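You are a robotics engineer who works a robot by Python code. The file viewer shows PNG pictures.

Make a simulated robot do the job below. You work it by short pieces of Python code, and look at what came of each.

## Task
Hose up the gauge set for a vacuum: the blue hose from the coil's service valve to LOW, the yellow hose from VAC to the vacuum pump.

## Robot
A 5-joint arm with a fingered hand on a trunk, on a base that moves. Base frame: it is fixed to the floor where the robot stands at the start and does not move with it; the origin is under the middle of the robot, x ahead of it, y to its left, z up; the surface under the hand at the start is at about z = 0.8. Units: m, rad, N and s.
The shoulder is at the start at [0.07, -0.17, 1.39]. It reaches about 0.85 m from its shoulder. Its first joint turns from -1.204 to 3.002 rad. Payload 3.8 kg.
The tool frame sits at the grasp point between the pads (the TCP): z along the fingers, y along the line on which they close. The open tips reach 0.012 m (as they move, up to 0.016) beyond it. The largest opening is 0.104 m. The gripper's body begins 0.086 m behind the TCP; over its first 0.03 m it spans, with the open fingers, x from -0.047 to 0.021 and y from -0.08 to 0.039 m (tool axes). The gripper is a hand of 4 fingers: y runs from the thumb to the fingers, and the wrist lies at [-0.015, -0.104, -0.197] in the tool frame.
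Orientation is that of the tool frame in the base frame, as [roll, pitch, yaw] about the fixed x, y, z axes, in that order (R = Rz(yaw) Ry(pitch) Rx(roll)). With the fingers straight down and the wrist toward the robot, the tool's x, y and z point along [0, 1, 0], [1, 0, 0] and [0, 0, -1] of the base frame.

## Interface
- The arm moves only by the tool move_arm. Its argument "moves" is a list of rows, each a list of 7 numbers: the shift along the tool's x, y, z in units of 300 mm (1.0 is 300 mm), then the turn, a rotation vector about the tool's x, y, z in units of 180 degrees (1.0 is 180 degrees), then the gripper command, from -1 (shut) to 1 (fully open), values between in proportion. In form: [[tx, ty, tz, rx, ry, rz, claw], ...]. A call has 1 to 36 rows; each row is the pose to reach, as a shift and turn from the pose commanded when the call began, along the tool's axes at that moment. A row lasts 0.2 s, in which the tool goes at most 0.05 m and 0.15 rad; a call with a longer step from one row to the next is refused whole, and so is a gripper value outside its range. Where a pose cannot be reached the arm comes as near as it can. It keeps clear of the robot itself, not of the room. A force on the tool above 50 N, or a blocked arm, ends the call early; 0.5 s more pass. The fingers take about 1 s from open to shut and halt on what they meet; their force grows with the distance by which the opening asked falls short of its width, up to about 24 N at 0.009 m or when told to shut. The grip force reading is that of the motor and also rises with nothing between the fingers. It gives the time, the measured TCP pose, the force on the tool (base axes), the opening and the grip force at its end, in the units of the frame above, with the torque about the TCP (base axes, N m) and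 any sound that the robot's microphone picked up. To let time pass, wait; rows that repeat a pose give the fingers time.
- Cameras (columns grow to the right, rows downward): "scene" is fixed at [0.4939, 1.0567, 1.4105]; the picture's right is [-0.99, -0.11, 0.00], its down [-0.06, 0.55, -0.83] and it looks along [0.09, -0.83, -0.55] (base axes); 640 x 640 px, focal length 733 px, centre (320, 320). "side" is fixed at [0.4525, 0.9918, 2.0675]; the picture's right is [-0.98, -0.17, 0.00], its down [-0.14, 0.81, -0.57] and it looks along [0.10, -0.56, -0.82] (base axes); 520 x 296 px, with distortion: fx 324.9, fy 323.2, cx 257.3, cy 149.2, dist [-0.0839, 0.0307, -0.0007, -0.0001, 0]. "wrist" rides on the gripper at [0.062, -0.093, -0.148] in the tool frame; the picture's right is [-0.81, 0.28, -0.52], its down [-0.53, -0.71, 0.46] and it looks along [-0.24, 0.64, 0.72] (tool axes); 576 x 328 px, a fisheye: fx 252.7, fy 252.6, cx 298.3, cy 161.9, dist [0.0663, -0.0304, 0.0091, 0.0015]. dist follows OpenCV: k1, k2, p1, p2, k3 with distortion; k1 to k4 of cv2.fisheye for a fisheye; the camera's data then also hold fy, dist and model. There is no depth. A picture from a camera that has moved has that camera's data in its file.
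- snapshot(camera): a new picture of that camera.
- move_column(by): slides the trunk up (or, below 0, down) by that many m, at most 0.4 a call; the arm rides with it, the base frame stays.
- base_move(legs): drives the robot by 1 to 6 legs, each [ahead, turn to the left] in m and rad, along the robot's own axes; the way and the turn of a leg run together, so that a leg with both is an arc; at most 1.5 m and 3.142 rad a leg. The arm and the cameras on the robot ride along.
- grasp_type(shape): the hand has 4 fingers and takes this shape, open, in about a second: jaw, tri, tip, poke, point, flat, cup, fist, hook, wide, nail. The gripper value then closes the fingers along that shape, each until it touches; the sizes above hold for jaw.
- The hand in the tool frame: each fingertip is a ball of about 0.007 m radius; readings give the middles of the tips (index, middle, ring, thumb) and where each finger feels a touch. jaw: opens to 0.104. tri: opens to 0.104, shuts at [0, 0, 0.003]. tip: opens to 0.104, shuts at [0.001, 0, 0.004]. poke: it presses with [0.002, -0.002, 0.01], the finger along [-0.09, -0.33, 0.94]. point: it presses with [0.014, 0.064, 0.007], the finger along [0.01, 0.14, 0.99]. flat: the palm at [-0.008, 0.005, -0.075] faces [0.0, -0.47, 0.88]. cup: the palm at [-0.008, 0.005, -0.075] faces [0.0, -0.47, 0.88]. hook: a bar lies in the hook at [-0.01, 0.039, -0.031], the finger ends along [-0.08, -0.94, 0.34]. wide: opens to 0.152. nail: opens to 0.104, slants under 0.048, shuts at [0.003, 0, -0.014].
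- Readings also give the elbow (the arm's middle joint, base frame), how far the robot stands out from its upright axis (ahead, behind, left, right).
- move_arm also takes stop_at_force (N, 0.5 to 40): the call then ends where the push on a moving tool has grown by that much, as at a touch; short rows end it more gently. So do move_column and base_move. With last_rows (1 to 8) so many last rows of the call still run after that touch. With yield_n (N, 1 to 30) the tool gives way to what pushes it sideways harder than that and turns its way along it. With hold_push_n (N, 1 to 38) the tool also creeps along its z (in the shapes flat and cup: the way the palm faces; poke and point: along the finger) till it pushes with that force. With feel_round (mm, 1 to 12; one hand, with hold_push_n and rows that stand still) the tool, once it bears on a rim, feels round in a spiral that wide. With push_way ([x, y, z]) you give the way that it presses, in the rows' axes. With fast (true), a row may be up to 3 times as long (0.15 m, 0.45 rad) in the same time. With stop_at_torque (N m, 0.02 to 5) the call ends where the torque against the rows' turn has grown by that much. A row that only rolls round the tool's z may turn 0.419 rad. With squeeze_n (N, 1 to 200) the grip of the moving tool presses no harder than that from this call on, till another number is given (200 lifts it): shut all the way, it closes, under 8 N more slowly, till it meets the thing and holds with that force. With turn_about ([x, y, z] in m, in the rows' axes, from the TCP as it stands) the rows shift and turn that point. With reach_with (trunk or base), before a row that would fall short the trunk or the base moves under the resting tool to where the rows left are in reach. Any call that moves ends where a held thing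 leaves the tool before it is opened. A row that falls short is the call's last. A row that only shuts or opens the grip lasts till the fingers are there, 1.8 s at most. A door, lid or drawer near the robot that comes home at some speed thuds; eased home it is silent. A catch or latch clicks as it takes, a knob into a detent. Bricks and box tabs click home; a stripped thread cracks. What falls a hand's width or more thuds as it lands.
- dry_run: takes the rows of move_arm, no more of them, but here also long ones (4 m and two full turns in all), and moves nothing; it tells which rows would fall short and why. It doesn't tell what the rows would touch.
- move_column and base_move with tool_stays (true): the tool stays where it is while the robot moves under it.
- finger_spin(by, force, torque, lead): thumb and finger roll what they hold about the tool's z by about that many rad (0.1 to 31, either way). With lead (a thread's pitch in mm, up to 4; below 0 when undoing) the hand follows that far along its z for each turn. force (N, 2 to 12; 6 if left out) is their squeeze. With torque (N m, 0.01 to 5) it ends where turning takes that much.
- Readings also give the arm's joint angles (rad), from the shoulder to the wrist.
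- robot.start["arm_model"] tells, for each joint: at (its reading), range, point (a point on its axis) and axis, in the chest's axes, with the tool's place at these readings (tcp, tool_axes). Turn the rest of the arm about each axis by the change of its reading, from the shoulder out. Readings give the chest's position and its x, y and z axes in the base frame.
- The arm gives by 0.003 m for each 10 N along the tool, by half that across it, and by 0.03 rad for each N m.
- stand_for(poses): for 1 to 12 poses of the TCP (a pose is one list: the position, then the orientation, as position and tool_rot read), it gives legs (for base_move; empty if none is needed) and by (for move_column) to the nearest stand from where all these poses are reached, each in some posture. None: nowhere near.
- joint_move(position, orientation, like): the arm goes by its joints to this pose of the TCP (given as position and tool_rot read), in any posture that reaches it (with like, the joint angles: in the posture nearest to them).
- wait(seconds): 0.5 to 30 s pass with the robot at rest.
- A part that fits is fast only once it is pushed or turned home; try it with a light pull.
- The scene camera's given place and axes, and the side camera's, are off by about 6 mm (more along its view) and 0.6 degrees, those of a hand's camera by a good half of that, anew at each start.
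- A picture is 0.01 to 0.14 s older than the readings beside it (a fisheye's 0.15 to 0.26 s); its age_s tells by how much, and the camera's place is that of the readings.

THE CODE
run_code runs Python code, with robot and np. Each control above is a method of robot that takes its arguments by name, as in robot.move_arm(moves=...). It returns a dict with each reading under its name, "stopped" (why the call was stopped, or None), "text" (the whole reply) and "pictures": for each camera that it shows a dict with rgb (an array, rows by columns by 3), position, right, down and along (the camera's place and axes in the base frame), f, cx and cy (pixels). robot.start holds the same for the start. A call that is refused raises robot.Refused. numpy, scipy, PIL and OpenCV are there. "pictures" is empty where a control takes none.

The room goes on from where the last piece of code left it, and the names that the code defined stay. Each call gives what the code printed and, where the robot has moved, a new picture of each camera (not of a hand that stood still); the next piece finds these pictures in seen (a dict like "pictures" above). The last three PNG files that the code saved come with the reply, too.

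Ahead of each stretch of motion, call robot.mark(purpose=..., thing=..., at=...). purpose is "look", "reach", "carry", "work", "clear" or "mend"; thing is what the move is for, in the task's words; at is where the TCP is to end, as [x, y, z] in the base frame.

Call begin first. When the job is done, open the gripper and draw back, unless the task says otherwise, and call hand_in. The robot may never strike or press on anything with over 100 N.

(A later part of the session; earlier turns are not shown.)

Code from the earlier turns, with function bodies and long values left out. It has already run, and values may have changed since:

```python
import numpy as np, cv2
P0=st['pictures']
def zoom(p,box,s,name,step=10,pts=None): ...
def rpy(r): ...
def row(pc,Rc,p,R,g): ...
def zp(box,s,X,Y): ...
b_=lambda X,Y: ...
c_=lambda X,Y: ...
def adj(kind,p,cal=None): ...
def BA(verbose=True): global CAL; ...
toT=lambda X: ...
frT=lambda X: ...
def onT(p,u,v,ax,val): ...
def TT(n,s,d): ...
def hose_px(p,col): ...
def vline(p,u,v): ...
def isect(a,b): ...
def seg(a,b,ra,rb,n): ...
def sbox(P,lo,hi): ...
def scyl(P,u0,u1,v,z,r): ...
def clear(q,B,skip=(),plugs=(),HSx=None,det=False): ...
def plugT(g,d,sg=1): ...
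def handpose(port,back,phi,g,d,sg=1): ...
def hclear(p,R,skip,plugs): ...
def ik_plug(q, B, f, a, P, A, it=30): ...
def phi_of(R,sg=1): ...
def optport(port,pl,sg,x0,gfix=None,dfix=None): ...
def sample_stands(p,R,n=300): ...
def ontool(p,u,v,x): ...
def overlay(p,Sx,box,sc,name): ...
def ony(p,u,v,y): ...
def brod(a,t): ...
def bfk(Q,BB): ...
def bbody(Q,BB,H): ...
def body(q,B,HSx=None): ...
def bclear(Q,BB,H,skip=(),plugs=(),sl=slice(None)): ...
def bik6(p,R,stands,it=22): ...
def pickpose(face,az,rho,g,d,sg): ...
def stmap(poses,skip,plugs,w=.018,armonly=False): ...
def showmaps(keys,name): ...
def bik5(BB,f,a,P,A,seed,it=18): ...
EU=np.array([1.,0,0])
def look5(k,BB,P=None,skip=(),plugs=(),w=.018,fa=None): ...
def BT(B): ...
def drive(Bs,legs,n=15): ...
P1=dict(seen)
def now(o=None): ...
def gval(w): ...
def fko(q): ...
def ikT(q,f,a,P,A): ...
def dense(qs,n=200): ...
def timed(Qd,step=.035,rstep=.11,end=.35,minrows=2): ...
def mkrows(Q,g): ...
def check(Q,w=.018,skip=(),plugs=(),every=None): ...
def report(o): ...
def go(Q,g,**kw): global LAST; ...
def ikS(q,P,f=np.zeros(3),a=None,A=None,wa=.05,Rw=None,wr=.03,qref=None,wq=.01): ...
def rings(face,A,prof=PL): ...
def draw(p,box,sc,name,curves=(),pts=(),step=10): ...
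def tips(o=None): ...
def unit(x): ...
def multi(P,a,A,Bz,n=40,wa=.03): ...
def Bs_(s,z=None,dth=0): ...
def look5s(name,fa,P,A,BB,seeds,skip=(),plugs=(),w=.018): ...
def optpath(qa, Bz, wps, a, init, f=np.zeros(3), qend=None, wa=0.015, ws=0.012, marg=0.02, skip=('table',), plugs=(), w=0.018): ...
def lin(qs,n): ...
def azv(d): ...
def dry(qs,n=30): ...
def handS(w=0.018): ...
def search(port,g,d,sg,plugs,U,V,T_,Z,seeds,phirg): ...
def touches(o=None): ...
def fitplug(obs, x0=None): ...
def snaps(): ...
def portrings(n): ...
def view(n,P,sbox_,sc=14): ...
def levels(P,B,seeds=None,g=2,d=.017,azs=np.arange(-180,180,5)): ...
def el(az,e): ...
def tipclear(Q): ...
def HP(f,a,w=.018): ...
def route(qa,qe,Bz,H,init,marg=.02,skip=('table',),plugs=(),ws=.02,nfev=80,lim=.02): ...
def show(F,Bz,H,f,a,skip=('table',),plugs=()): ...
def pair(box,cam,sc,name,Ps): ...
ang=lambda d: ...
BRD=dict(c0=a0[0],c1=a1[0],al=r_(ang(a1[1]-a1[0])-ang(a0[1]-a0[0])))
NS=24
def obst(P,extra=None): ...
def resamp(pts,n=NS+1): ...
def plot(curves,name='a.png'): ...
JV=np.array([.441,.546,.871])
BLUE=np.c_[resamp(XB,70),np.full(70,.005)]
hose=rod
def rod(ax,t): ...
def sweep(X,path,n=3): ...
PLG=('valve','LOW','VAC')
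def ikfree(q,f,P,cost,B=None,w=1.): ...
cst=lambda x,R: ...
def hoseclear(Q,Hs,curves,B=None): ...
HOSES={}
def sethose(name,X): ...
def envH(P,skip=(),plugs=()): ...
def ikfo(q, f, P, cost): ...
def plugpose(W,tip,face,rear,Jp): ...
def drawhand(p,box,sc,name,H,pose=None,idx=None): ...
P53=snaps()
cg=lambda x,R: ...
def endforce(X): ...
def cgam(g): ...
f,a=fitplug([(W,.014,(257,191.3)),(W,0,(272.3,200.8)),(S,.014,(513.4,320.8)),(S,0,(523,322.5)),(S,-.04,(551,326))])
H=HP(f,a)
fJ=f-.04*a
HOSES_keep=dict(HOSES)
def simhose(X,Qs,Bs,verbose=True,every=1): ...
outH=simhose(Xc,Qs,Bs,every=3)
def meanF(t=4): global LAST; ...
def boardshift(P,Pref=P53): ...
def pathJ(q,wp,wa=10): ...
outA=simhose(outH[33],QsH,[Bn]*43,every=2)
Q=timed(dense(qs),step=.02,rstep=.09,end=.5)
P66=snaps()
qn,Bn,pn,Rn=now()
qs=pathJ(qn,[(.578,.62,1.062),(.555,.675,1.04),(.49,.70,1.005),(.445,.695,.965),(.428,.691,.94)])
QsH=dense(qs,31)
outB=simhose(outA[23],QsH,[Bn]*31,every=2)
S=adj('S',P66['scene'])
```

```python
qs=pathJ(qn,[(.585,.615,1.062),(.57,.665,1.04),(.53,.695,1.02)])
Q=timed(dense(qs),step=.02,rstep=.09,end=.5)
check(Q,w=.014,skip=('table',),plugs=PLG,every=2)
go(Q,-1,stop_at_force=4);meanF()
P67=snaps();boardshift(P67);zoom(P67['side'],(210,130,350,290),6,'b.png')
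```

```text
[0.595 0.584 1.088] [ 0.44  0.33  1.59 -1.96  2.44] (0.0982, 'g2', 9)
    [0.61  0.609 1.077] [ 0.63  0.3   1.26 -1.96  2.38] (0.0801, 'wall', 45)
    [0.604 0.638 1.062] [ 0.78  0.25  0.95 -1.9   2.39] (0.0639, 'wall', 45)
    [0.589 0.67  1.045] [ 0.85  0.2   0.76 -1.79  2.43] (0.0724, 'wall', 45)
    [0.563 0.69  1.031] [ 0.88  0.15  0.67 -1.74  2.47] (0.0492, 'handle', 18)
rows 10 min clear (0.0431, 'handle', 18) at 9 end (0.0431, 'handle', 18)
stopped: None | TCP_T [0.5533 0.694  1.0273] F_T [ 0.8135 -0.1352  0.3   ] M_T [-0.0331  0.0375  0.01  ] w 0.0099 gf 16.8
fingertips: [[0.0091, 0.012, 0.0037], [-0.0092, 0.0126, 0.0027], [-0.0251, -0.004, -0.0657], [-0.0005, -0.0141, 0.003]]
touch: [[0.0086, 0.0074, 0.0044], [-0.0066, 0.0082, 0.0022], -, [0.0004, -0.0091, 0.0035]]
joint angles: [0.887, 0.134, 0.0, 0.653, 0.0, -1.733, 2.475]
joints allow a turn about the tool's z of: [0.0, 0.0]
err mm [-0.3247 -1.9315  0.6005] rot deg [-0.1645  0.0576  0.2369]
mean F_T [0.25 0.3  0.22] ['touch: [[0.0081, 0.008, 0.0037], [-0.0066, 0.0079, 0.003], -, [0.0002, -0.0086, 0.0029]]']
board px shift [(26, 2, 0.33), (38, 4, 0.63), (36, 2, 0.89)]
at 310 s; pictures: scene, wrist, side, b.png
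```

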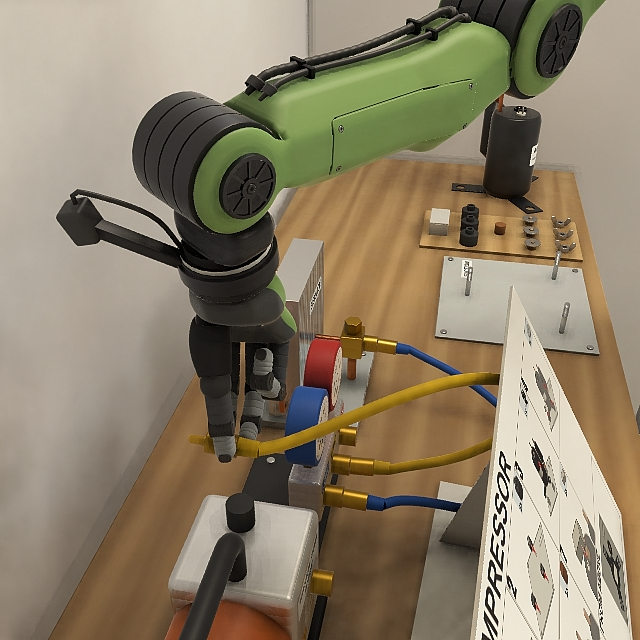

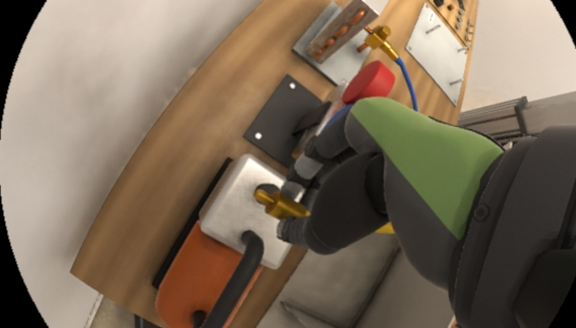

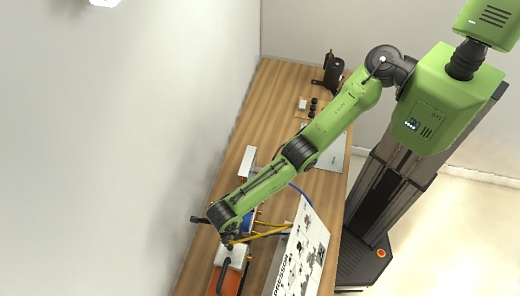

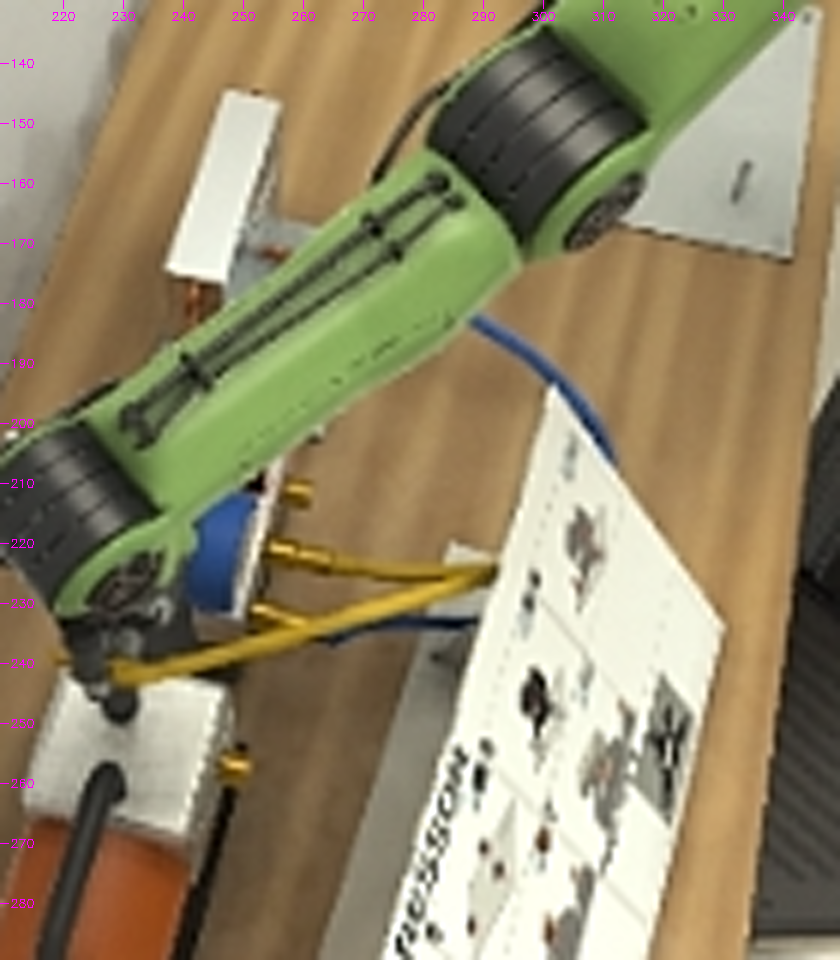

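```python
print(BRD)
pair((380,440,640,640),'scene',3,'a.png',[P66,P67])
pair((255,180,345,296),'side',7,'b.png',[P66,P67])
zoom(P67['wrist'],(240,215,440,328),6,'c.png')
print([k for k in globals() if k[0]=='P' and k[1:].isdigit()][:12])
```

```text
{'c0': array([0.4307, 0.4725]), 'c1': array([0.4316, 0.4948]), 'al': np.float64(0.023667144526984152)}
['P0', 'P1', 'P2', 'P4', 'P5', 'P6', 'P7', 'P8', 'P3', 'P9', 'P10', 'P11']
at 310 s; pictures: t.png, b.png, c.png
```

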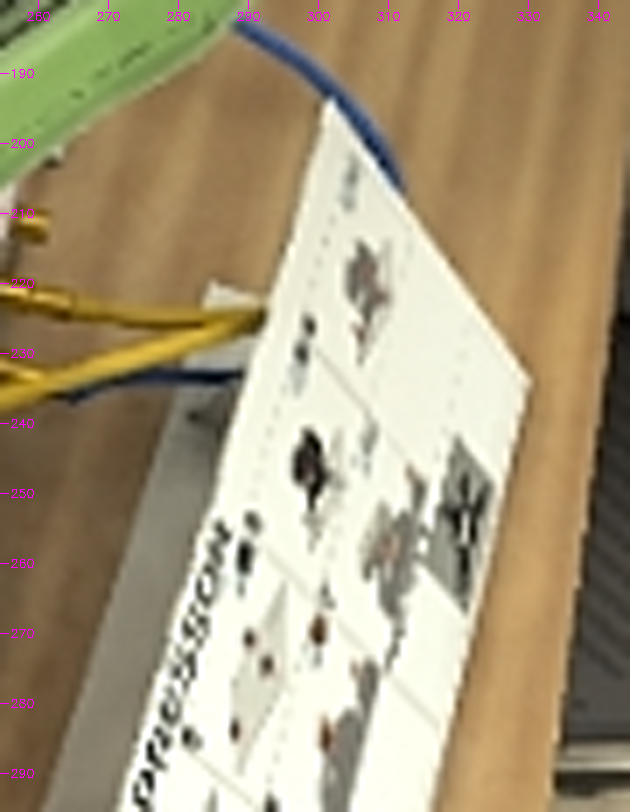

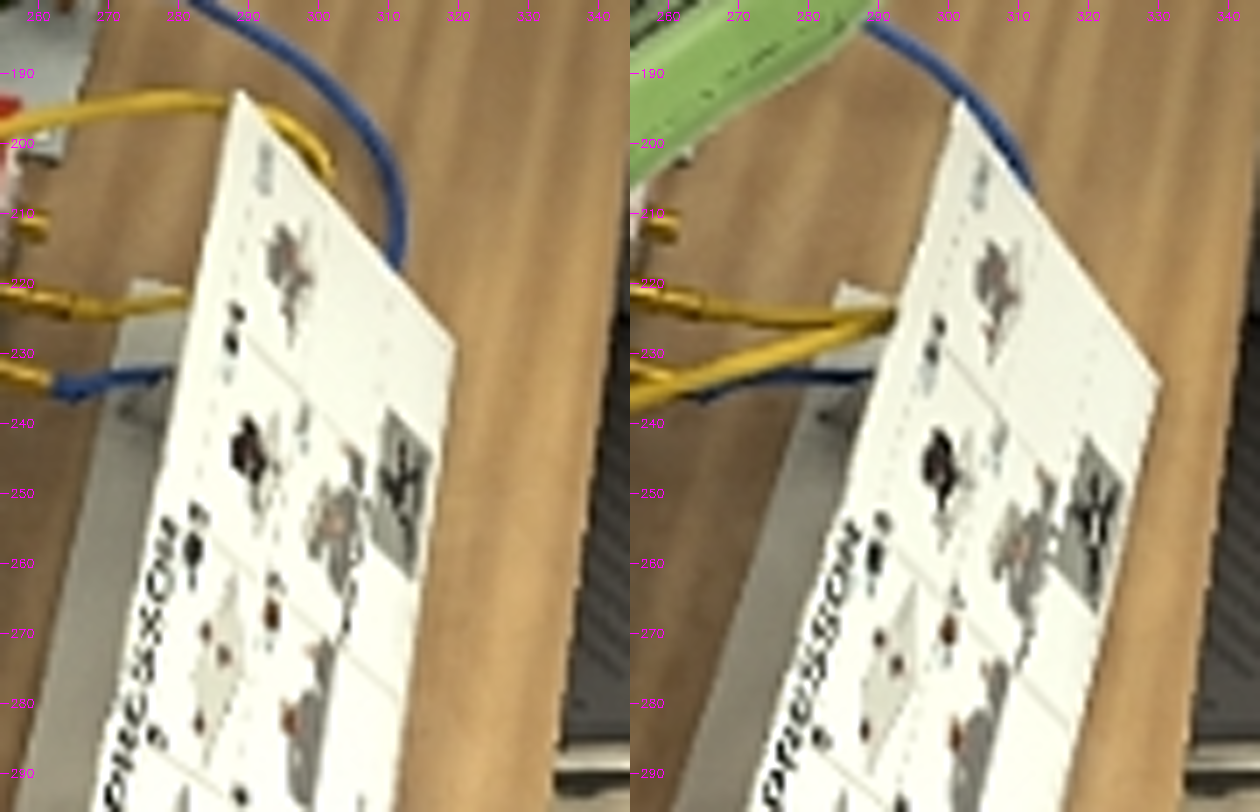

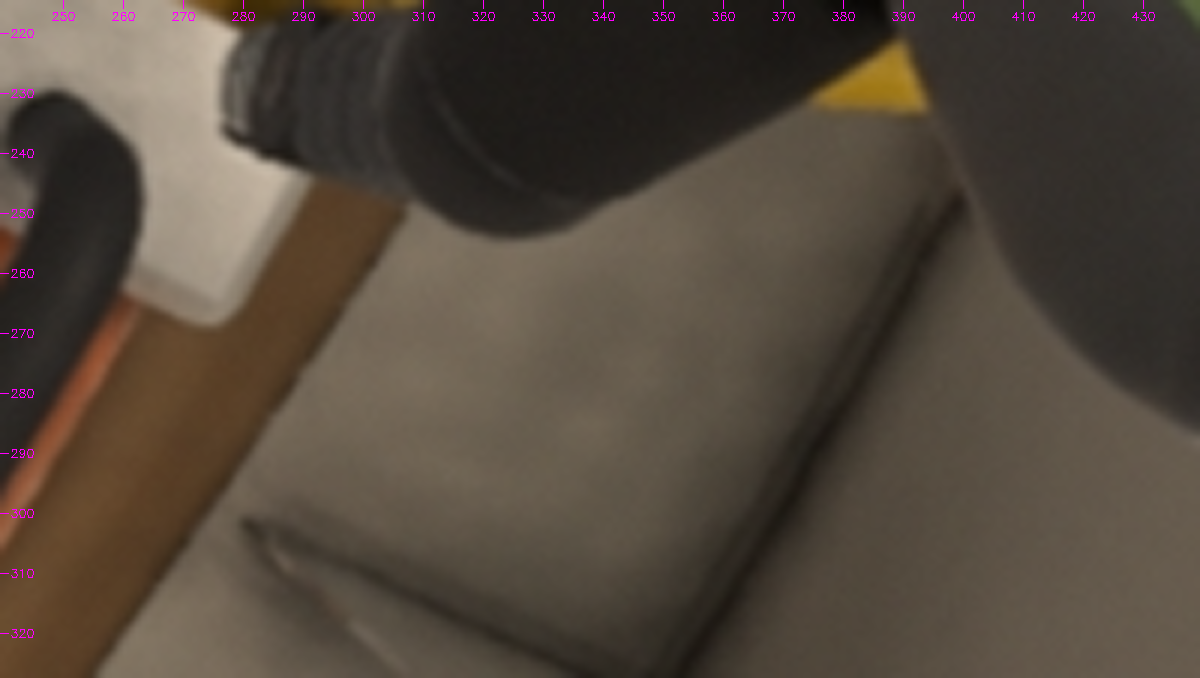

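```python
zoom(P67['scene'],(400,460,520,640),6,'a.png');zoom(P67['scene'],(490,270,640,520),4,'b.png')
W=adj('W',P67['wrist']);S=adj('S',P67['scene']);Dd=adj('D',P67['side'])
print('2nd gusset tip',onT(W,280,301,2,.8075),'its foot',onT(W,345,326,2,.8075))
for px in ((307,249),(256,327)): print('foot edge',onT(W,*px,2,.806))
print('side corners old',onT(Dd,288.8,192.3,2,1.072),onT(Dd,319.6,228.7,2,.812),'new',onT(Dd,301.6,193.3,2,1.072),onT(Dd,330.3,234,2,.812))
print('scene top corner old',onT(S,461.5,283.5,2,1.072),'new',onT(S,512.5,286.5,2,1.072))
```

```text
2nd gusset tip [0.4041 0.8181 0.8075] its foot [0.2453 0.8193 0.8075]
foot edge [0.4084 0.7166 0.806 ]
foot edge [0.4168 0.8794 0.806 ]
side corners old [0.3877 0.4929 1.072 ] [0.2391 0.4899 0.812 ] new [0.3441 0.4859 1.072 ] [0.1936 0.502  0.812 ]
scene top corner old [0.3897 0.4995 1.072 ] new [0.3442 0.4959 1.072 ]
at 310 s; pictures: a.png, b.png
```

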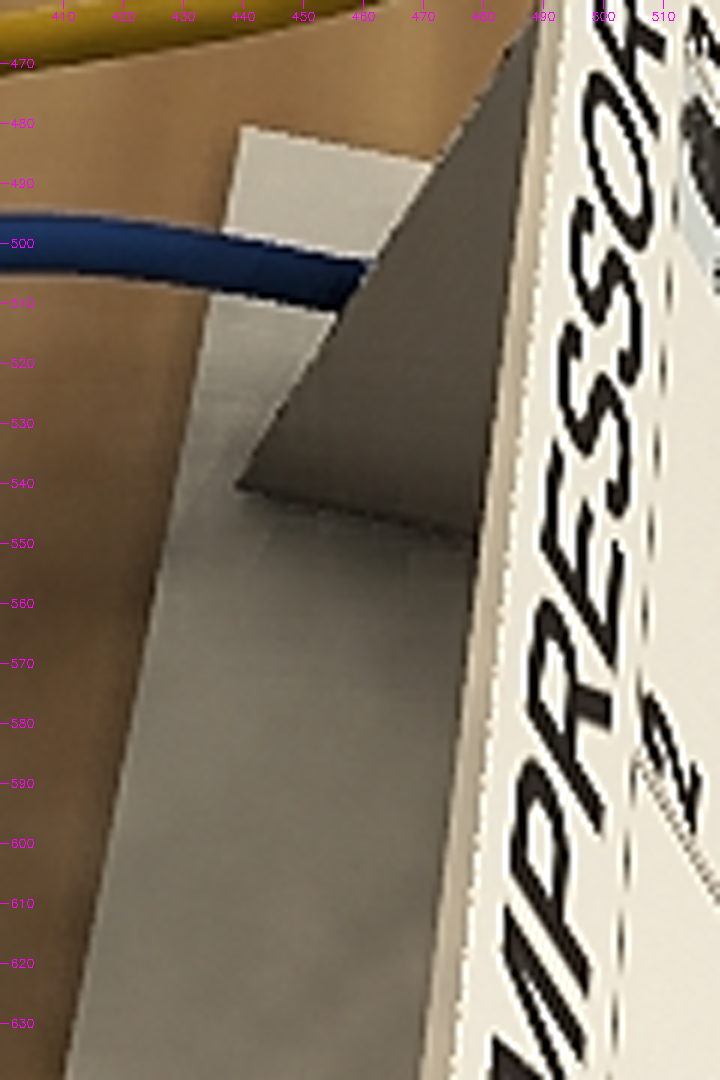

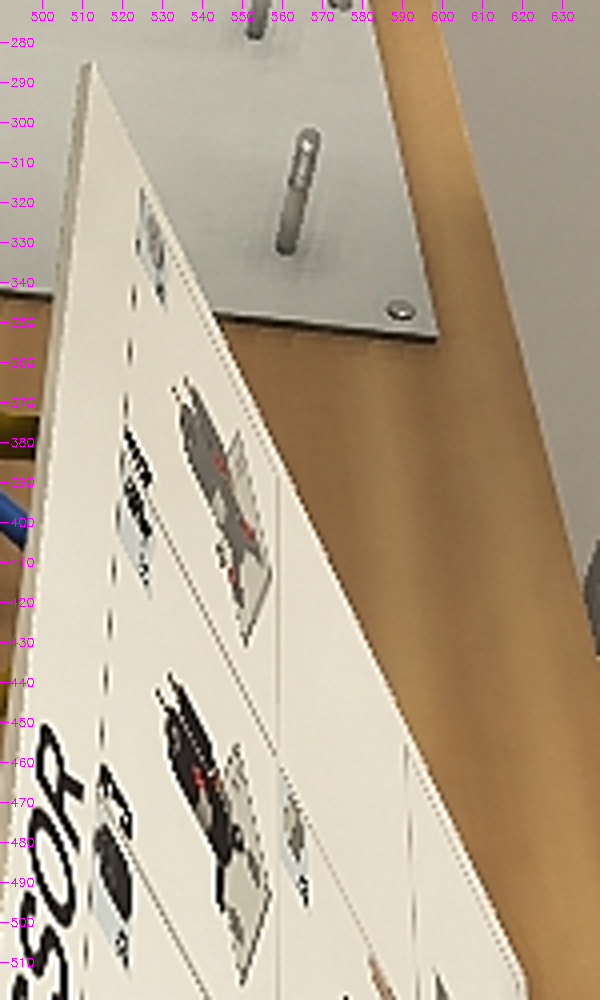

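```python
def boardpose(S,corner,edge):
    c=onT(S,*corner,2,.8075)[:2];e=onT(S,*edge,2,.8075)[:2];al=np.arctan2(-(e-c)[0],(e-c)[1]);return c,al
S0=adj('S',P53['scene'])
zoom(P0['scene'] if 'scene' in P0 else P1['scene'],(370,450,490,640),5,'a.png')
c,al=boardpose(S,(439.5,480.5),(410,639));print(c,np.degrees(al),'gusset tip',onT(S,438.5,540.5,2,.8075))
print('before',boardpose(S0,(398.7,480.2),(382,632)))
def disp(c,al):
    R2=np.array([[np.cos(al),-np.sin(al)],[np.sin(al),np.cos(al)]])
    for n,p in (('foot centre',(.333,.68)),('front edge centre',(.237,.68)),('near front corner',(.237,.4725)),('near back corner',(.4307,.4725)),('far back corner',(.4307,.888))):
        d=c+R2@(np.array(p)-BRD['c0'])-p;print('  ',n,np.round(d,4),round(np.linalg.norm(d),4))
disp(c,al)
```

```text
[0.3865 0.4864] -4.164084522550026 gusset tip [0.3826 0.5712 0.8075]
before (array([0.4316, 0.4948]), np.float64(0.024833111802484455))
   foot centre [-0.0288  0.0205] 0.0354
   front edge centre [-0.0286  0.0275] 0.0396
   near front corner [-0.0437  0.028 ] 0.0519
   near back corner [-0.0442  0.0139] 0.0463
   far back corner [-0.014   0.0128] 0.019
at 310 s; pictures: a.png
```

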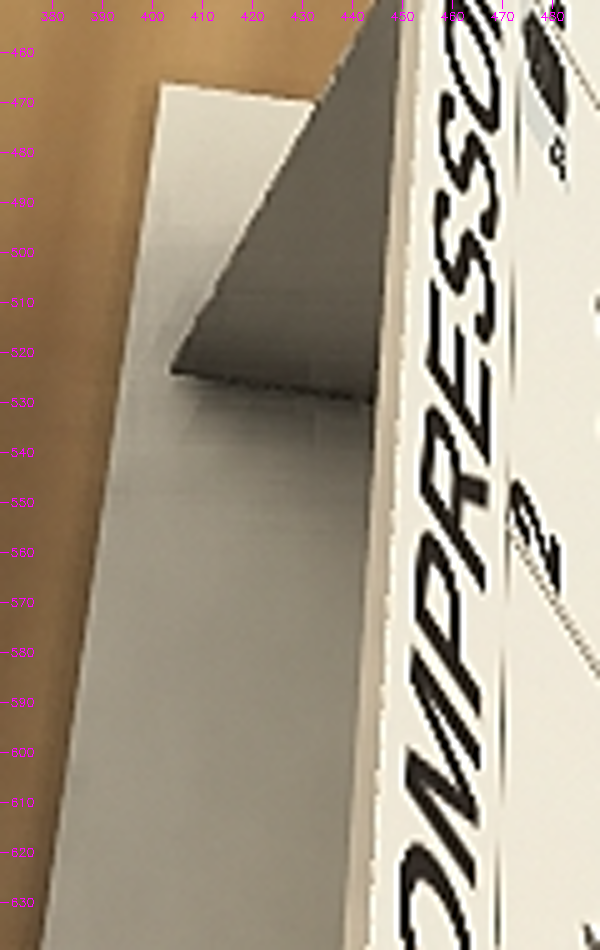

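```python
BRD.update(c1=c,al=al)
qn,Bn,pn,Rn=now();print('J',pn+Rn@fJ)
Xn=simhose(outB[17],[qn]*3,[Bn]*3)[-1]
draw(S,(170,330,560,560),3,'a.png',curves=[frT(Xn)],step=20);draw(Dd,(215,190,320,280),9,'b.png',curves=[frT(Xn)])
qs=pathJ(qn,[(.49,.70,1.005),(.445,.695,.965),(.426,.691,.935)])
Qs=dense(qs,10);Bs=[Bn]*10
for dz in np.linspace(0,.062,5)[1:]: Qs=np.vstack([Qs,qs[-1]]);Bs.append(Bn-[0,0,dz,0])
outC=simhose(Xn,Qs,Bs)
plot([(BLUE[:,:3],(0,0,255))]+[(outC[i],c_) for i,c_ in ((0,(255,200,0)),(5,(255,140,0)),(9,(255,0,0)),(13,(0,160,0)))],'c.png')
```

```text
J [0.5298 0.6931 1.0205]
[0.529 0.692 1.021] dir [-0.86 -0.37  0.36] Fj [0.06 0.11 0.16] {'gus': [-0.19, 0.13, -0.06]} M 0.028
[0.529 0.692 1.021] dir [-0.86 -0.37  0.36] Fj [0.06 0.11 0.16] {'gus': [-0.19, 0.13, -0.06]} M 0.028
[0.529 0.692 1.021] dir [-0.86 -0.37  0.36] Fj [0.06 0.11 0.16] {'gus': [-0.19, 0.13, -0.06]} M 0.028
[0.529 0.692 1.021] dir [-0.86 -0.37  0.36] Fj [0.06 0.11 0.16] {'gus': [-0.19, 0.13, -0.06]} M 0.028
[0.513 0.695 1.015] dir [-0.83 -0.43  0.36] Fj [0.05 0.1  0.17] {'board': [-0.06, 0.0, 0.04], 'gus': [-0.12, 0.15, -0.04]} M 0.023
[0.499 0.697 1.009] dir [-0.78 -0.49  0.39] Fj [0.15 0.16 0.15] {'board': [-0.3, 0.02, 0.17], 'gus': [-0.07, 0.08, -0.02]} M 0.019
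[0.487 0.7   1.005] dir [-0.75 -0.54  0.39] Fj [0.17 0.19 0.15] {'board': [-0.42, 0.03, 0.25], 'gus': [-0.03, 0.04, -0.01]} M 0.02
[0.475 0.701 0.998] dir [-0.72 -0.57  0.4 ] Fj [0.2  0.22 0.14] {'board': [-0.54, 0.04, 0.32], 'gus': [-0.01, 0.0, -0.0]} M 0.023
[0.463 0.7   0.987] dir [-0.64 -0.61  0.48] Fj [0.17 0.22 0.15] {'board': [-0.49, 0.04, 0.29]} M 0.026
[0.452 0.697 0.975] dir [-0.56 -0.62  0.54] Fj [0.16 0.22 0.15] {'board': [-0.46, 0.03, 0.27]} M 0.029
[0.441 0.694 0.963] dir [-0.5  -0.62  0.6 ] Fj [0.15 0.22 0.15] {'board': [-0.44, 0.03, 0.26]} M 0.031
[0.433 0.692 0.95 ] dir [-0.45 -0.59  0.67] Fj [0.15 0.24 0.15] {'board': [-0.43, 0.03, 0.25]} M 0.033
[0.425 0.69  0.936] dir [-0.41 -0.55  0.73] Fj [0.15 0.26 0.13] {'board': [-0.43, 0.03, 0.25]} M 0.035
[0.425 0.69  0.921] dir [-0.39 -0.44  0.81] Fj [0.17 0.29 0.1 ] {'board': [-0.45, 0.03, 0.27]} M 0.035
[0.425 0.69  0.905] dir [-0.36 -0.31  0.88] Fj [0.19 0.33 0.05] {'board': [-0.48, 0.03, 0.28]} M 0.034
[0.425 0.69  0.89 ] dir [-0.33 -0.18  0.92] Fj [0.17 0.32 0.04] {'board': [-0.33, 0.02, 0.2], 'gus': [-0.07, 0.06, -0.02]} M 0.035
[0.425 0.69  0.874] dir [-0.36 -0.22  0.91] Fj [0.04 0.2  0.2 ] {'gus': [-0.22, 0.27, -0.07]} M 0.04
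at 310 s; pictures: a.png, b.png, c.png
```

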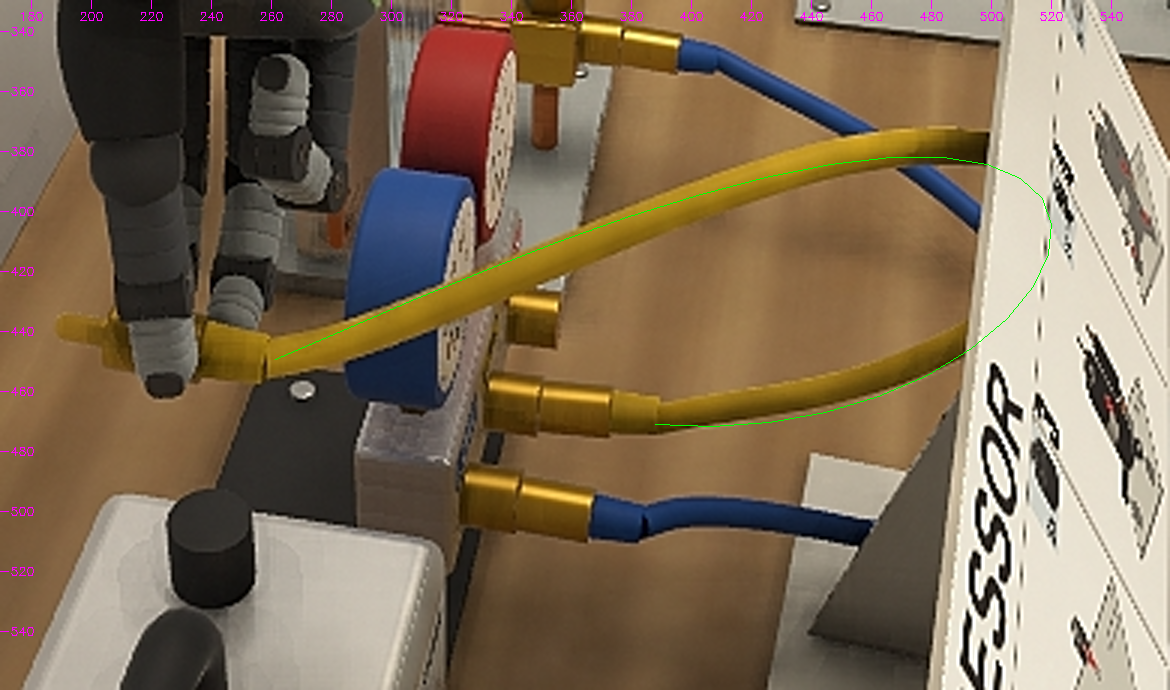

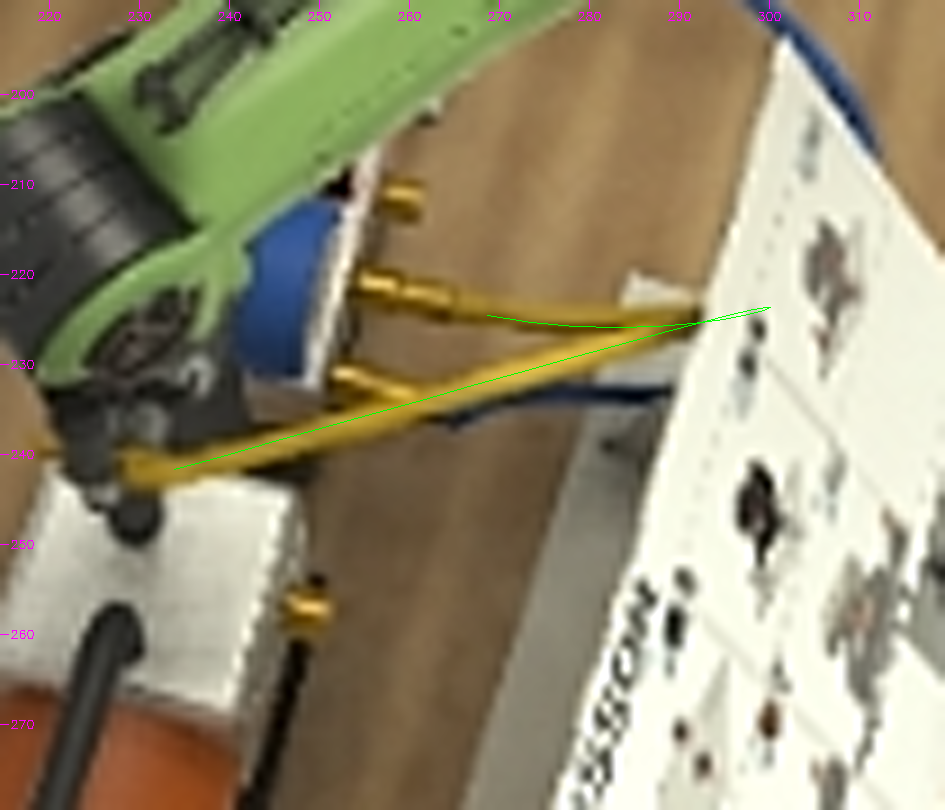

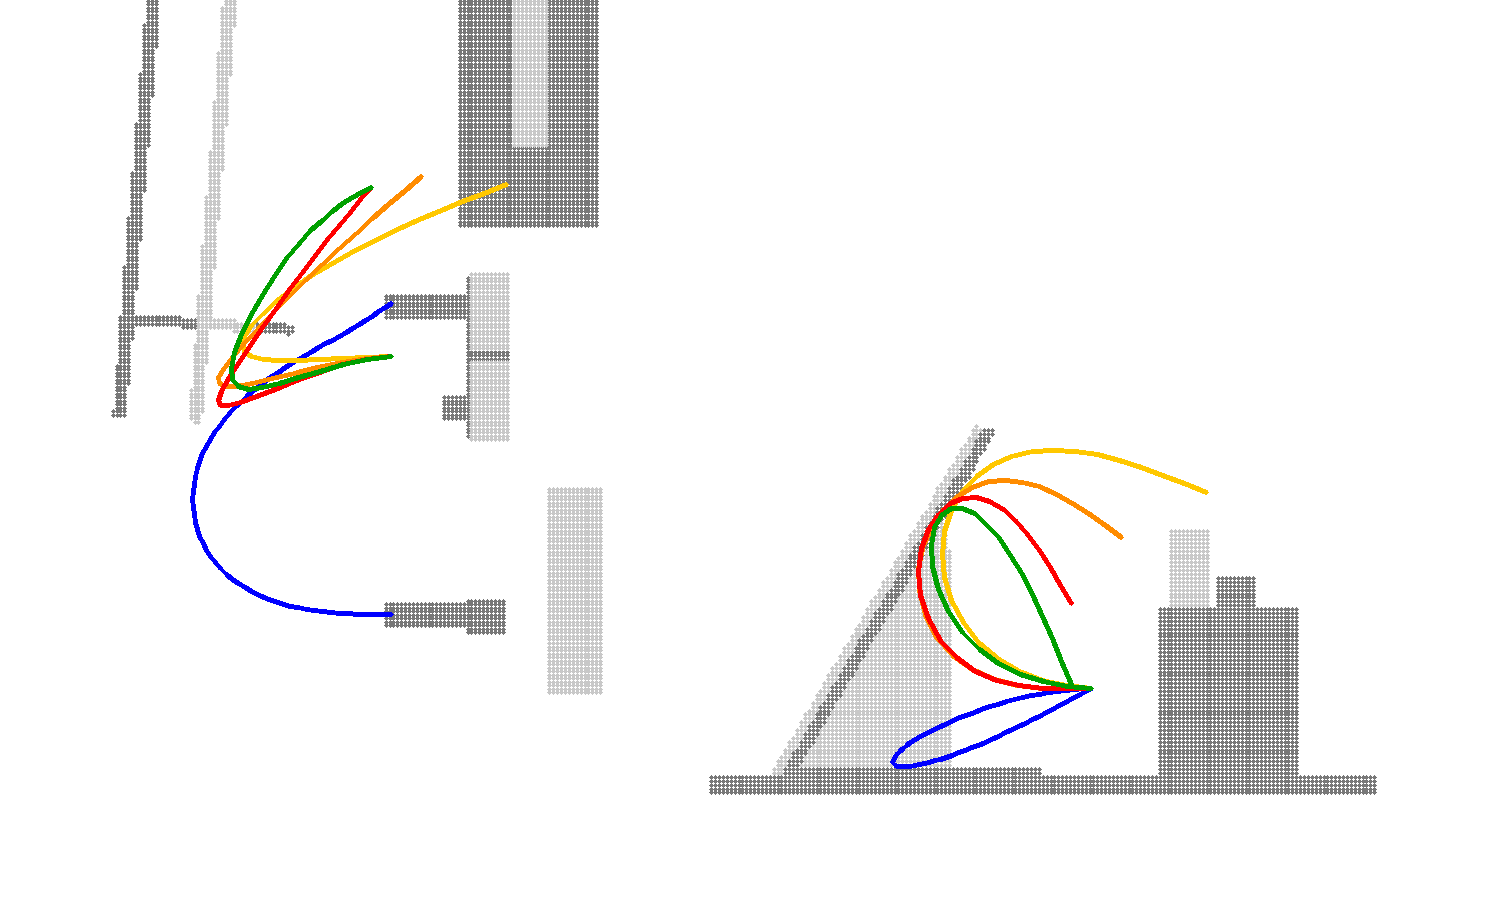

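```python
CEN0=np.array([.333,.68]);RHO=.215
def R2(al): return np.array([[np.cos(al),-np.sin(al)],[np.sin(al),np.cos(al)]])
def bcen(): return BRD['c1']+R2(BRD['al'])@(CEN0-BRD['c0'])
def boardload(X):
    w=np.array([0,1/3,2/3]);M=(X[:-1,None]*(1-w)[None,:,None]+X[1:,None]*w[None,:,None]).reshape(-1,3);h=1e-5
    E=obst(np.vstack([M,M+[h,0,0],M+[0,h,0],M+[0,0,h]]));F=np.zeros(3);Mz=0;c=bcen()
    for k in ('board','gus','foot'):
        dd=E[k].reshape(4,-1);pen=np.maximum(.005-dd[0],0);G=-(600*pen)[:,None]*((dd[1:]-dd[0])/h).T
        F+=G.sum(0);r=M[:,:2]-c;Mz+=(r[:,0]*G[:,1]-r[:,1]*G[:,0]).sum()
    return F,Mz
def moveboard(d,dal):
    c=bcen()+d;BRD['al']=BRD['al']+dal;BRD['c1']=c-R2(BRD['al'])@(CEN0-BRD['c0'])
def coupled(X,Js,Fmax=.28,every=2,it=350,slide=True):
    HOSES.clear();out=[]
    for i,Pj in enumerate(Js):
        X=X+np.linspace(0,1,NS+1)[:,None]**2*(Pj-X[-1])
        for k in range(12):
            X,F,M=hose(X,JV,-EU,Pj,{'blue':BLUE},it=it);Fb,Mz=boardload(X);n=np.hypot(np.hypot(*Fb[:2]),Mz/RHO);lim=Fmax-.5*Fb[2]
            if n<=lim or not slide:break
            s=.0015/n;moveboard(Fb[:2]*s,Mz/RHO**2*s)
        out.append(X)
        if i%every==0 or i==len(Js)-1: print(np.round(Pj,3),'dir',np.round(unit(X[-2]-X[-1]),2),'Fb',np.round(Fb,2),'n',round(n,2),'centre',np.round(bcen()-CEN0,3),round(np.degrees(BRD['al']),1),'loop',np.round(X[X[:,0].argmin()],3),[k for k in F if k in('board','gus','foot')])
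    HOSES.update(HOSES_keep);return out
BRD_now=dict(BRD);Jn=pn+Rn@fJ
import time;t0=time.time()
print('direct');o1=coupled(Xn,resamp([Jn,(.49,.70,1.0),(.445,.695,.96),(.425,.691,.92),(.415,.691,.872),(.433,.691,.872)],22));B1=dict(BRD);BRD.update(BRD_now);print(time.time()-t0)
```

```text
direct
[0.53  0.693 1.02 ] dir [-0.86 -0.37  0.35] Fb [-0.18  0.14 -0.06] n 0.25 centre [-0.029  0.02 ] -4.2 loop [0.326 0.556 0.974] ['gus']
[0.511 0.698 1.012] dir [-0.81 -0.44  0.38] Fb [-0.18  0.16 -0.  ] n 0.26 centre [-0.029  0.02 ] -4.2 loop [0.319 0.548 0.967] ['board', 'gus']
[0.493 0.7   1.002] dir [-0.81 -0.45  0.38] Fb [-0.13  0.2  -0.  ] n 0.25 centre [-0.035  0.024] -5.0 loop [0.31  0.551 0.976] ['board', 'gus']
[0.476 0.699 0.99 ] dir [-0.79 -0.46  0.42] Fb [-0.13  0.21  0.01] n 0.26 centre [-0.039  0.027] -5.7 loop [0.301 0.546 0.968] ['board', 'gus']
[0.46  0.697 0.977] dir [-0.77 -0.45  0.46] Fb [-0.13  0.22  0.01] n 0.26 centre [-0.043  0.031] -6.3 loop [0.293 0.541 0.959] ['board', 'gus']
[0.446 0.695 0.962] dir [-0.73 -0.43  0.53] Fb [-0.14  0.21 -0.03] n 0.26 centre [-0.047  0.032] -6.9 loop [0.288 0.546 0.972] ['board', 'gus']
[0.435 0.693 0.944] dir [-0.68 -0.36  0.64] Fb [-0.17  0.15 -0.06] n 0.25 centre [-0.049  0.034] -7.2 loop [0.287 0.545 0.973] ['gus']
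[0.427 0.691 0.925] dir [-0.62 -0.31  0.72] Fb [-0.19  0.16 -0.06] n 0.27 centre [-0.049  0.034] -7.2 loop [0.288 0.543 0.974] ['gus']
[0.421 0.691 0.902] dir [-0.59 -0.28  0.76] Fb [-0.18  0.23 -0.06] n 0.31 centre [-0.051  0.036] -7.5 loop [0.289 0.543 0.972] ['gus']
[0.416 0.691 0.878] dir [-0.58 -0.06  0.81] Fb [-0.24  0.16 -0.08] n 0.32 centre [-0.057  0.042] -8.4 loop [0.291 0.562 0.977] ['gus']
[0.42  0.691 0.872] dir [-0.82  0.2   0.53] Fb [-0.3   0.06 -0.09] n 0.35 centre [-0.087  0.05 ] -13.1 loop [0.267 0.607 0.952] ['gus']
[0.433 0.691 0.872] dir [-0.82  0.42 -0.39] Fb [-0.01 -0.04 -0.02] n 0.04 centre [-0.1    0.052] -15.4 loop [0.264 0.64  0.814] ['foot', 'gus']
100.52925395965576
at 310 s; pictures: none, as the robot has not moved
```

```python
BRD.update(BRD_now);HOSES.clear()
def gus_local(X):
    Pb=X.copy();Pb[:,:2]=(X[:,:2]-BRD['c1'])@R2(BRD['al'])+BRD['c0'];return Pb
def crossing(X):
    Pb=gus_local(resamp(X,200));i=np.where(Pb[:,1]+.0035>.556)[0][0];p=Pb[i]
    return round(i/199*.465,2),round(p[2],3),round((p[0]-.4216)*.956+(p[2]-.8075)*.292-.005,3)
_obst=obst
def obst_free(P,extra=None):
    E=_obst(P,extra)
    for k in ('gus',):E.pop(k)
    return E
obst=obst_free
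FREE={}
try:
    for Pj in [(.53,.693,1.02),(.60,.70,1.02),(.65,.70,1.0),(.65,.66,.96),(.60,.645,.94),(.62,.74,1.03),(.55,.76,1.03),(.48,.76,1.0),(.46,.78,.96),(.44,.78,.92),(.44,.82,.92),(.44,.86,.92),(.43,.74,.90),(.433,.691,.872)]:
        Pj=np.array(Pj);X=Xn+np.linspace(0,1,NS+1)[:,None]**2*(Pj-Xn[-1]);X,F,M=hose(X,JV,-EU,Pj,{'blue':BLUE},it=900);FREE[tuple(Pj)]=X
        print(Pj,'cross s,z,margin',crossing(X),'leftmost',np.round(X[X[:,0].argmin()],3),'Fj',np.round(endforce(X),2),list(F))
finally: obst=_obst
HOSES.update(HOSES_keep)
```

```text
[0.53  0.693 1.02 ] cross s,z,margin (np.float64(0.08), np.float64(0.874), np.float64(-0.006)) leftmost [0.317 0.637 0.903] Fj [-0.03  0.2   0.05] []
[0.6  0.7  1.02] cross s,z,margin (np.float64(0.06), np.float64(0.878), np.float64(0.016)) leftmost [0.35  0.623 0.904] Fj [-0.09  0.16 -0.01] []
[0.65 0.7  1.  ] cross s,z,margin (np.float64(0.05), np.float64(0.878), np.float64(0.025)) leftmost [0.37  0.619 0.898] Fj [-0.17  0.14 -0.05] []
[0.65 0.66 0.96] cross s,z,margin (np.float64(0.06), np.float64(0.878), np.float64(0.023)) leftmost [0.367 0.616 0.898] Fj [-0.12  0.17  0.04] ['knob']
[0.6   0.645 0.94 ] cross s,z,margin (np.float64(0.07), np.float64(0.874), np.float64(0.005)) leftmost [0.342 0.637 0.892] Fj [0.   0.03 0.03] ['pumpb', 'knob']
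[0.62 0.74 1.03] cross s,z,margin (np.float64(0.06), np.float64(0.879), np.float64(0.023)) leftmost [0.364 0.632 0.909] Fj [-0.17  0.1  -0.06] []
[0.55 0.76 1.03] cross s,z,margin (np.float64(0.07), np.float64(0.876), np.float64(0.01)) leftmost [0.336 0.654 0.908] Fj [-0.1   0.14 -0.02] []
[0.48 0.76 1.  ] cross s,z,margin (np.float64(0.09), np.float64(0.867), np.float64(-0.015)) leftmost [0.301 0.669 0.888] Fj [-0.05  0.21  0.01] []
[0.46 0.78 0.96] cross s,z,margin (np.float64(0.1), np.float64(0.86), np.float64(-0.023)) leftmost [0.292 0.663 0.86 ] Fj [-0.05  0.24 -0.02] []
[0.44 0.78 0.92] cross s,z,margin (np.float64(0.12), np.float64(0.85), np.float64(-0.042)) leftmost [0.282 0.668 0.836] Fj [-0.04  0.27 -0.05] []
[0.44 0.82 0.92] cross s,z,margin (np.float64(0.1), np.float64(0.857), np.float64(-0.024)) leftmost [0.291 0.662 0.842] Fj [-0.06  0.22 -0.06] []
[0.44 0.86 0.92] cross s,z,margin (np.float64(0.08), np.float64(0.862), np.float64(-0.007)) leftmost [0.304 0.677 0.849] Fj [-0.08  0.15 -0.08] []
[0.43 0.74 0.9 ] cross s,z,margin (np.float64(0.2), np.float64(0.973), np.float64(-0.026)) leftmost [0.31  0.566 0.966] Fj [ 0.26  0.42 -0.09] ['board']
[0.433 0.691 0.872] cross s,z,margin (np.float64(0.18), np.float64(0.965), np.float64(-0.026)) leftmost [0.313 0.578 0.972] Fj [ 0.34  0.4  -0.22] ['board']
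at 310 s; pictures: none, as the robot has not moved
```

```python
BRD.update(BRD_now)
print('out');o2=coupled(Xn,resamp([Jn,(.58,.71,1.03),(.62,.725,1.03)],8),every=1,it=600)
print([crossing(X) for X in o2])
print('back');o3=coupled(o2[-1],resamp([(.62,.725,1.03),(.55,.705,1.01),(.49,.70,.99),(.44,.695,.955),(.425,.691,.92),(.415,.691,.872),(.433,.691,.872)],22));B3=dict(BRD)
plot([(BLUE[:,:3],(0,0,255))]+[(o3[i],c_) for i,c_ in ((0,(255,200,0)),(10,(255,140,0)),(15,(255,0,0)),(21,(0,160,0)))],'c.png')
BRD.update(BRD_now)
```

```text
out
[0.53  0.693 1.02 ] dir [-0.86 -0.37  0.35] Fb [-0.18  0.14 -0.06] n 0.25 centre [-0.029  0.02 ] -4.2 loop [0.326 0.556 0.974] ['gus']
[0.543 0.697 1.024] dir [-0.89 -0.36  0.29] Fb [-0.14  0.19 -0.05] n 0.24 centre [-0.029  0.02 ] -4.2 loop [0.331 0.561 0.977] ['gus']
[0.555 0.701 1.027] dir [-0.92 -0.28  0.27] Fb [-0.23  0.17 -0.07] n 0.31 centre [-0.03   0.021] -4.3 loop [0.337 0.573 0.98 ] ['gus']
[0.568 0.706 1.029] dir [-0.94  0.21 -0.26] Fb [0. 0. 0.] n 0.0 centre [-0.03   0.021] -4.3 loop [0.337 0.632 0.908] []
[0.581 0.71  1.03 ] dir [-0.95  0.18 -0.26] Fb [0. 0. 0.] n 0.0 centre [-0.03   0.021] -4.3 loop [0.343 0.636 0.912] []
[0.594 0.715 1.03 ] dir [-0.95  0.15 -0.27] Fb [0. 0. 0.] n 0.0 centre [-0.03   0.021] -4.3 loop [0.35  0.64  0.914] []
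[0.607 0.72  1.03 ] dir [-0.95  0.12 -0.27] Fb [0. 0. 0.] n 0.0 centre [-0.03   0.021] -4.3 loop [0.356 0.626 0.907] []
[0.62  0.725 1.03 ] dir [-0.96  0.08 -0.28] Fb [0. 0. 0.] n 0.0 centre [-0.03   0.021] -4.3 loop [0.362 0.629 0.91 ] []
[(np.float64(0.21), np.float64(1.008), np.float64(0.007)), (np.float64(0.2), np.float64(0.998), np.float64(0.006)), (np.float64(0.17), np.float64(0.977), np.float64(0.002)), (np.float64(0.07), np.float64(0.878), np.float64(0.008)), (np.float64(0.07), np.float64(0.879), np.float64(0.013)), (np.float64(0.07), np.float64(0.879), np.float64(0.016)), (np.float64(0.06), np.float64(0.879), np.float64(0.02)), (np.float64(0.06), np.float64(0.88), np.float64(0.023))]
back
[0.62  0.725 1.03 ] dir [-0.96  0.08 -0.28] Fb [0. 0. 0.] n 0.0 centre [-0.03   0.021] -4.3 loop [0.362 0.629 0.91 ] []
[0.593 0.715 1.023] dir [-0.95  0.17 -0.27] Fb [0. 0. 0.] n 0.0 centre [-0.03   0.021] -4.3 loop [0.349 0.641 0.91 ] []
[0.566 0.708 1.015] dir [-0.94  0.24 -0.26] Fb [0. 0. 0.] n 0.0 centre [-0.03   0.021] -4.3 loop [0.335 0.633 0.9  ] []
[0.539 0.704 1.007] dir [-0.89  0.35 -0.31] Fb [-0.06 -0.13 -0.02] n 0.17 centre [-0.03   0.021] -4.3 loop [0.325 0.651 0.891] ['gus']
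[0.511 0.702 0.998] dir [-0.85  0.39 -0.34] Fb [-0.02 -0.21  0.  ] n 0.23 centre [-0.03   0.018] -4.6 loop [0.313 0.663 0.882] ['gus']
[0.484 0.699 0.987] dir [-0.84  0.41 -0.36] Fb [-0.02 -0.22  0.  ] n 0.23 centre [-0.031  0.015] -5.1 loop [0.3   0.671 0.875] ['gus']
[0.458 0.697 0.972] dir [-0.82  0.42 -0.39] Fb [-0.02 -0.24  0.  ] n 0.26 centre [-0.032  0.01 ] -5.5 loop [0.286 0.659 0.857] ['gus']
[0.438 0.695 0.952] dir [-0.81  0.41 -0.42] Fb [-0.02 -0.24  0.  ] n 0.26 centre [-0.033  0.006] -5.9 loop [0.275 0.664 0.844] ['gus']
[0.427 0.691 0.925] dir [-0.79  0.41 -0.46] Fb [-0.03 -0.24  0.  ] n 0.25 centre [-0.033  0.002] -6.3 loop [0.268 0.65  0.824] ['gus']
[0.419 0.691 0.892] dir [-0.82  0.36 -0.46] Fb [-0.03 -0.25 -0.02] n 0.26 centre [-0.034 -0.002] -6.6 loop [0.259 0.632 0.813] ['foot', 'gus']
[0.416 0.691 0.872] dir [-0.85  0.32 -0.41] Fb [-0.04 -0.25 -0.04] n 0.27 centre [-0.034 -0.004] -6.8 loop [0.252 0.643 0.813] ['foot', 'gus']
[0.433 0.691 0.872] dir [-0.85  0.33 -0.41] Fb [-0.03 -0.15 -0.03] n 0.16 centre [-0.034 -0.004] -6.8 loop [0.261 0.632 0.815] ['foot', 'gus']
at 310 s; pictures: c.png
```

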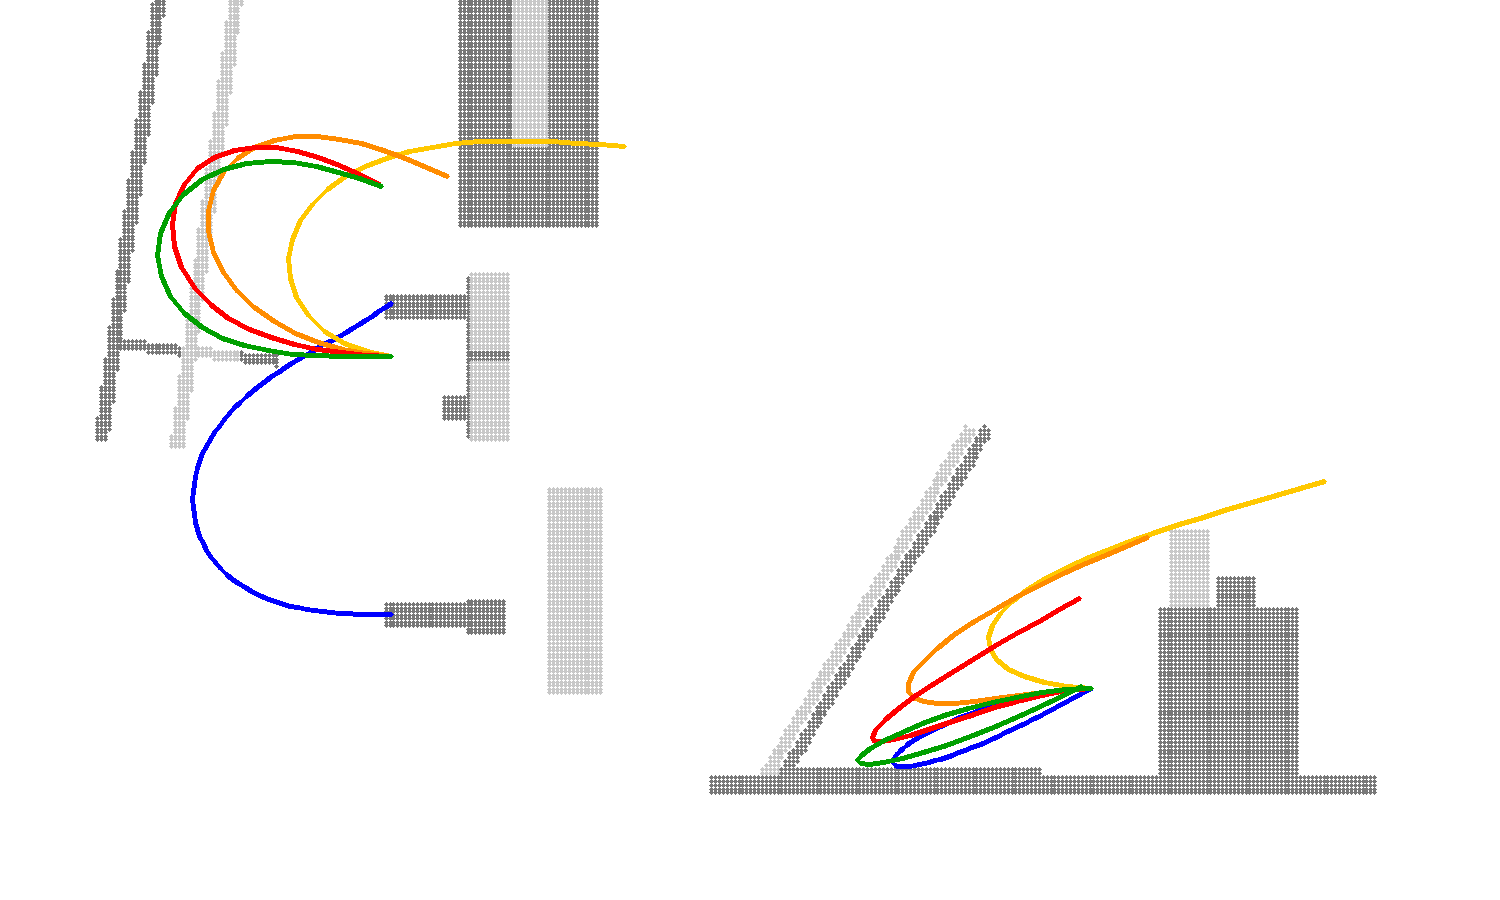

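```python
qn,Bn,pn,Rn=now()
def pathJ2(q,wp,wa=5,q3min=.6):
    qs=[q]
    for P in wp: qs.append(ikfo(qs[-1],fJ,np.array(P),lambda x,R,q_=qs[-1]:np.r_[(R@a-EU)*wa,(x-q_)*2,max(0,q3min-x[2])*30]))
    return np.array(qs)
qs=pathJ2(qn,[(.56,.708,1.03),(.59,.722,1.036),(.62,.735,1.04),(.64,.75,1.045)])
for q in qs: print(np.round(q,2),np.round(fko(q)[0]+fko(q)[1]@fJ,3),'a',np.round(fko(q)[1]@a,2),'z',np.round(fko(q)[1][:,2],2),clear(q,Bn,('table',),PLG,H,True)[:3])
```

```text
[ 0.88  0.13  0.65 -1.73  2.48] [0.53  0.693 1.02 ] a [1.   0.01 0.06] z [-0.05  0.43 -0.9 ] [(0.0415, 'handle', 51), (0.0575, 'knob', 0), (0.0621, 'g2', 11)]
[ 0.93  0.16  0.6  -1.63  2.47] [0.56  0.708 1.03 ] a [0.99 0.   0.13] z [ 0.01  0.49 -0.87] [(0.0423, 'handle', 52), (0.0683, 'knob', 9), (0.082, 'wall', 45)]
[ 0.93  0.18  0.6  -1.51  2.47] [0.59  0.722 1.036] a [ 0.98 -0.02  0.21] z [ 0.08  0.57 -0.82] [(0.0544, 'handle', 52), (0.0689, 'wall', 45), (0.0821, 'knob', 52)]
[ 0.93  0.2   0.6  -1.37  2.47] [0.62  0.735 1.04 ] a [ 0.95 -0.05  0.3 ] z [ 0.16  0.64 -0.75] [(0.058, 'wall', 45), (0.0769, 'handle', 52), (0.0994, 'knob', 29)]
[ 0.92  0.21  0.6  -1.25  2.5 ] [0.64  0.75  1.045] a [ 0.93 -0.09  0.36] z [ 0.22  0.71 -0.67] [(0.0541, 'wall', 45), (0.0893, 'handle', 29), (0.1073, 'knob', 29)]
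at 310 s; pictures: none, as the robot has not moved
```

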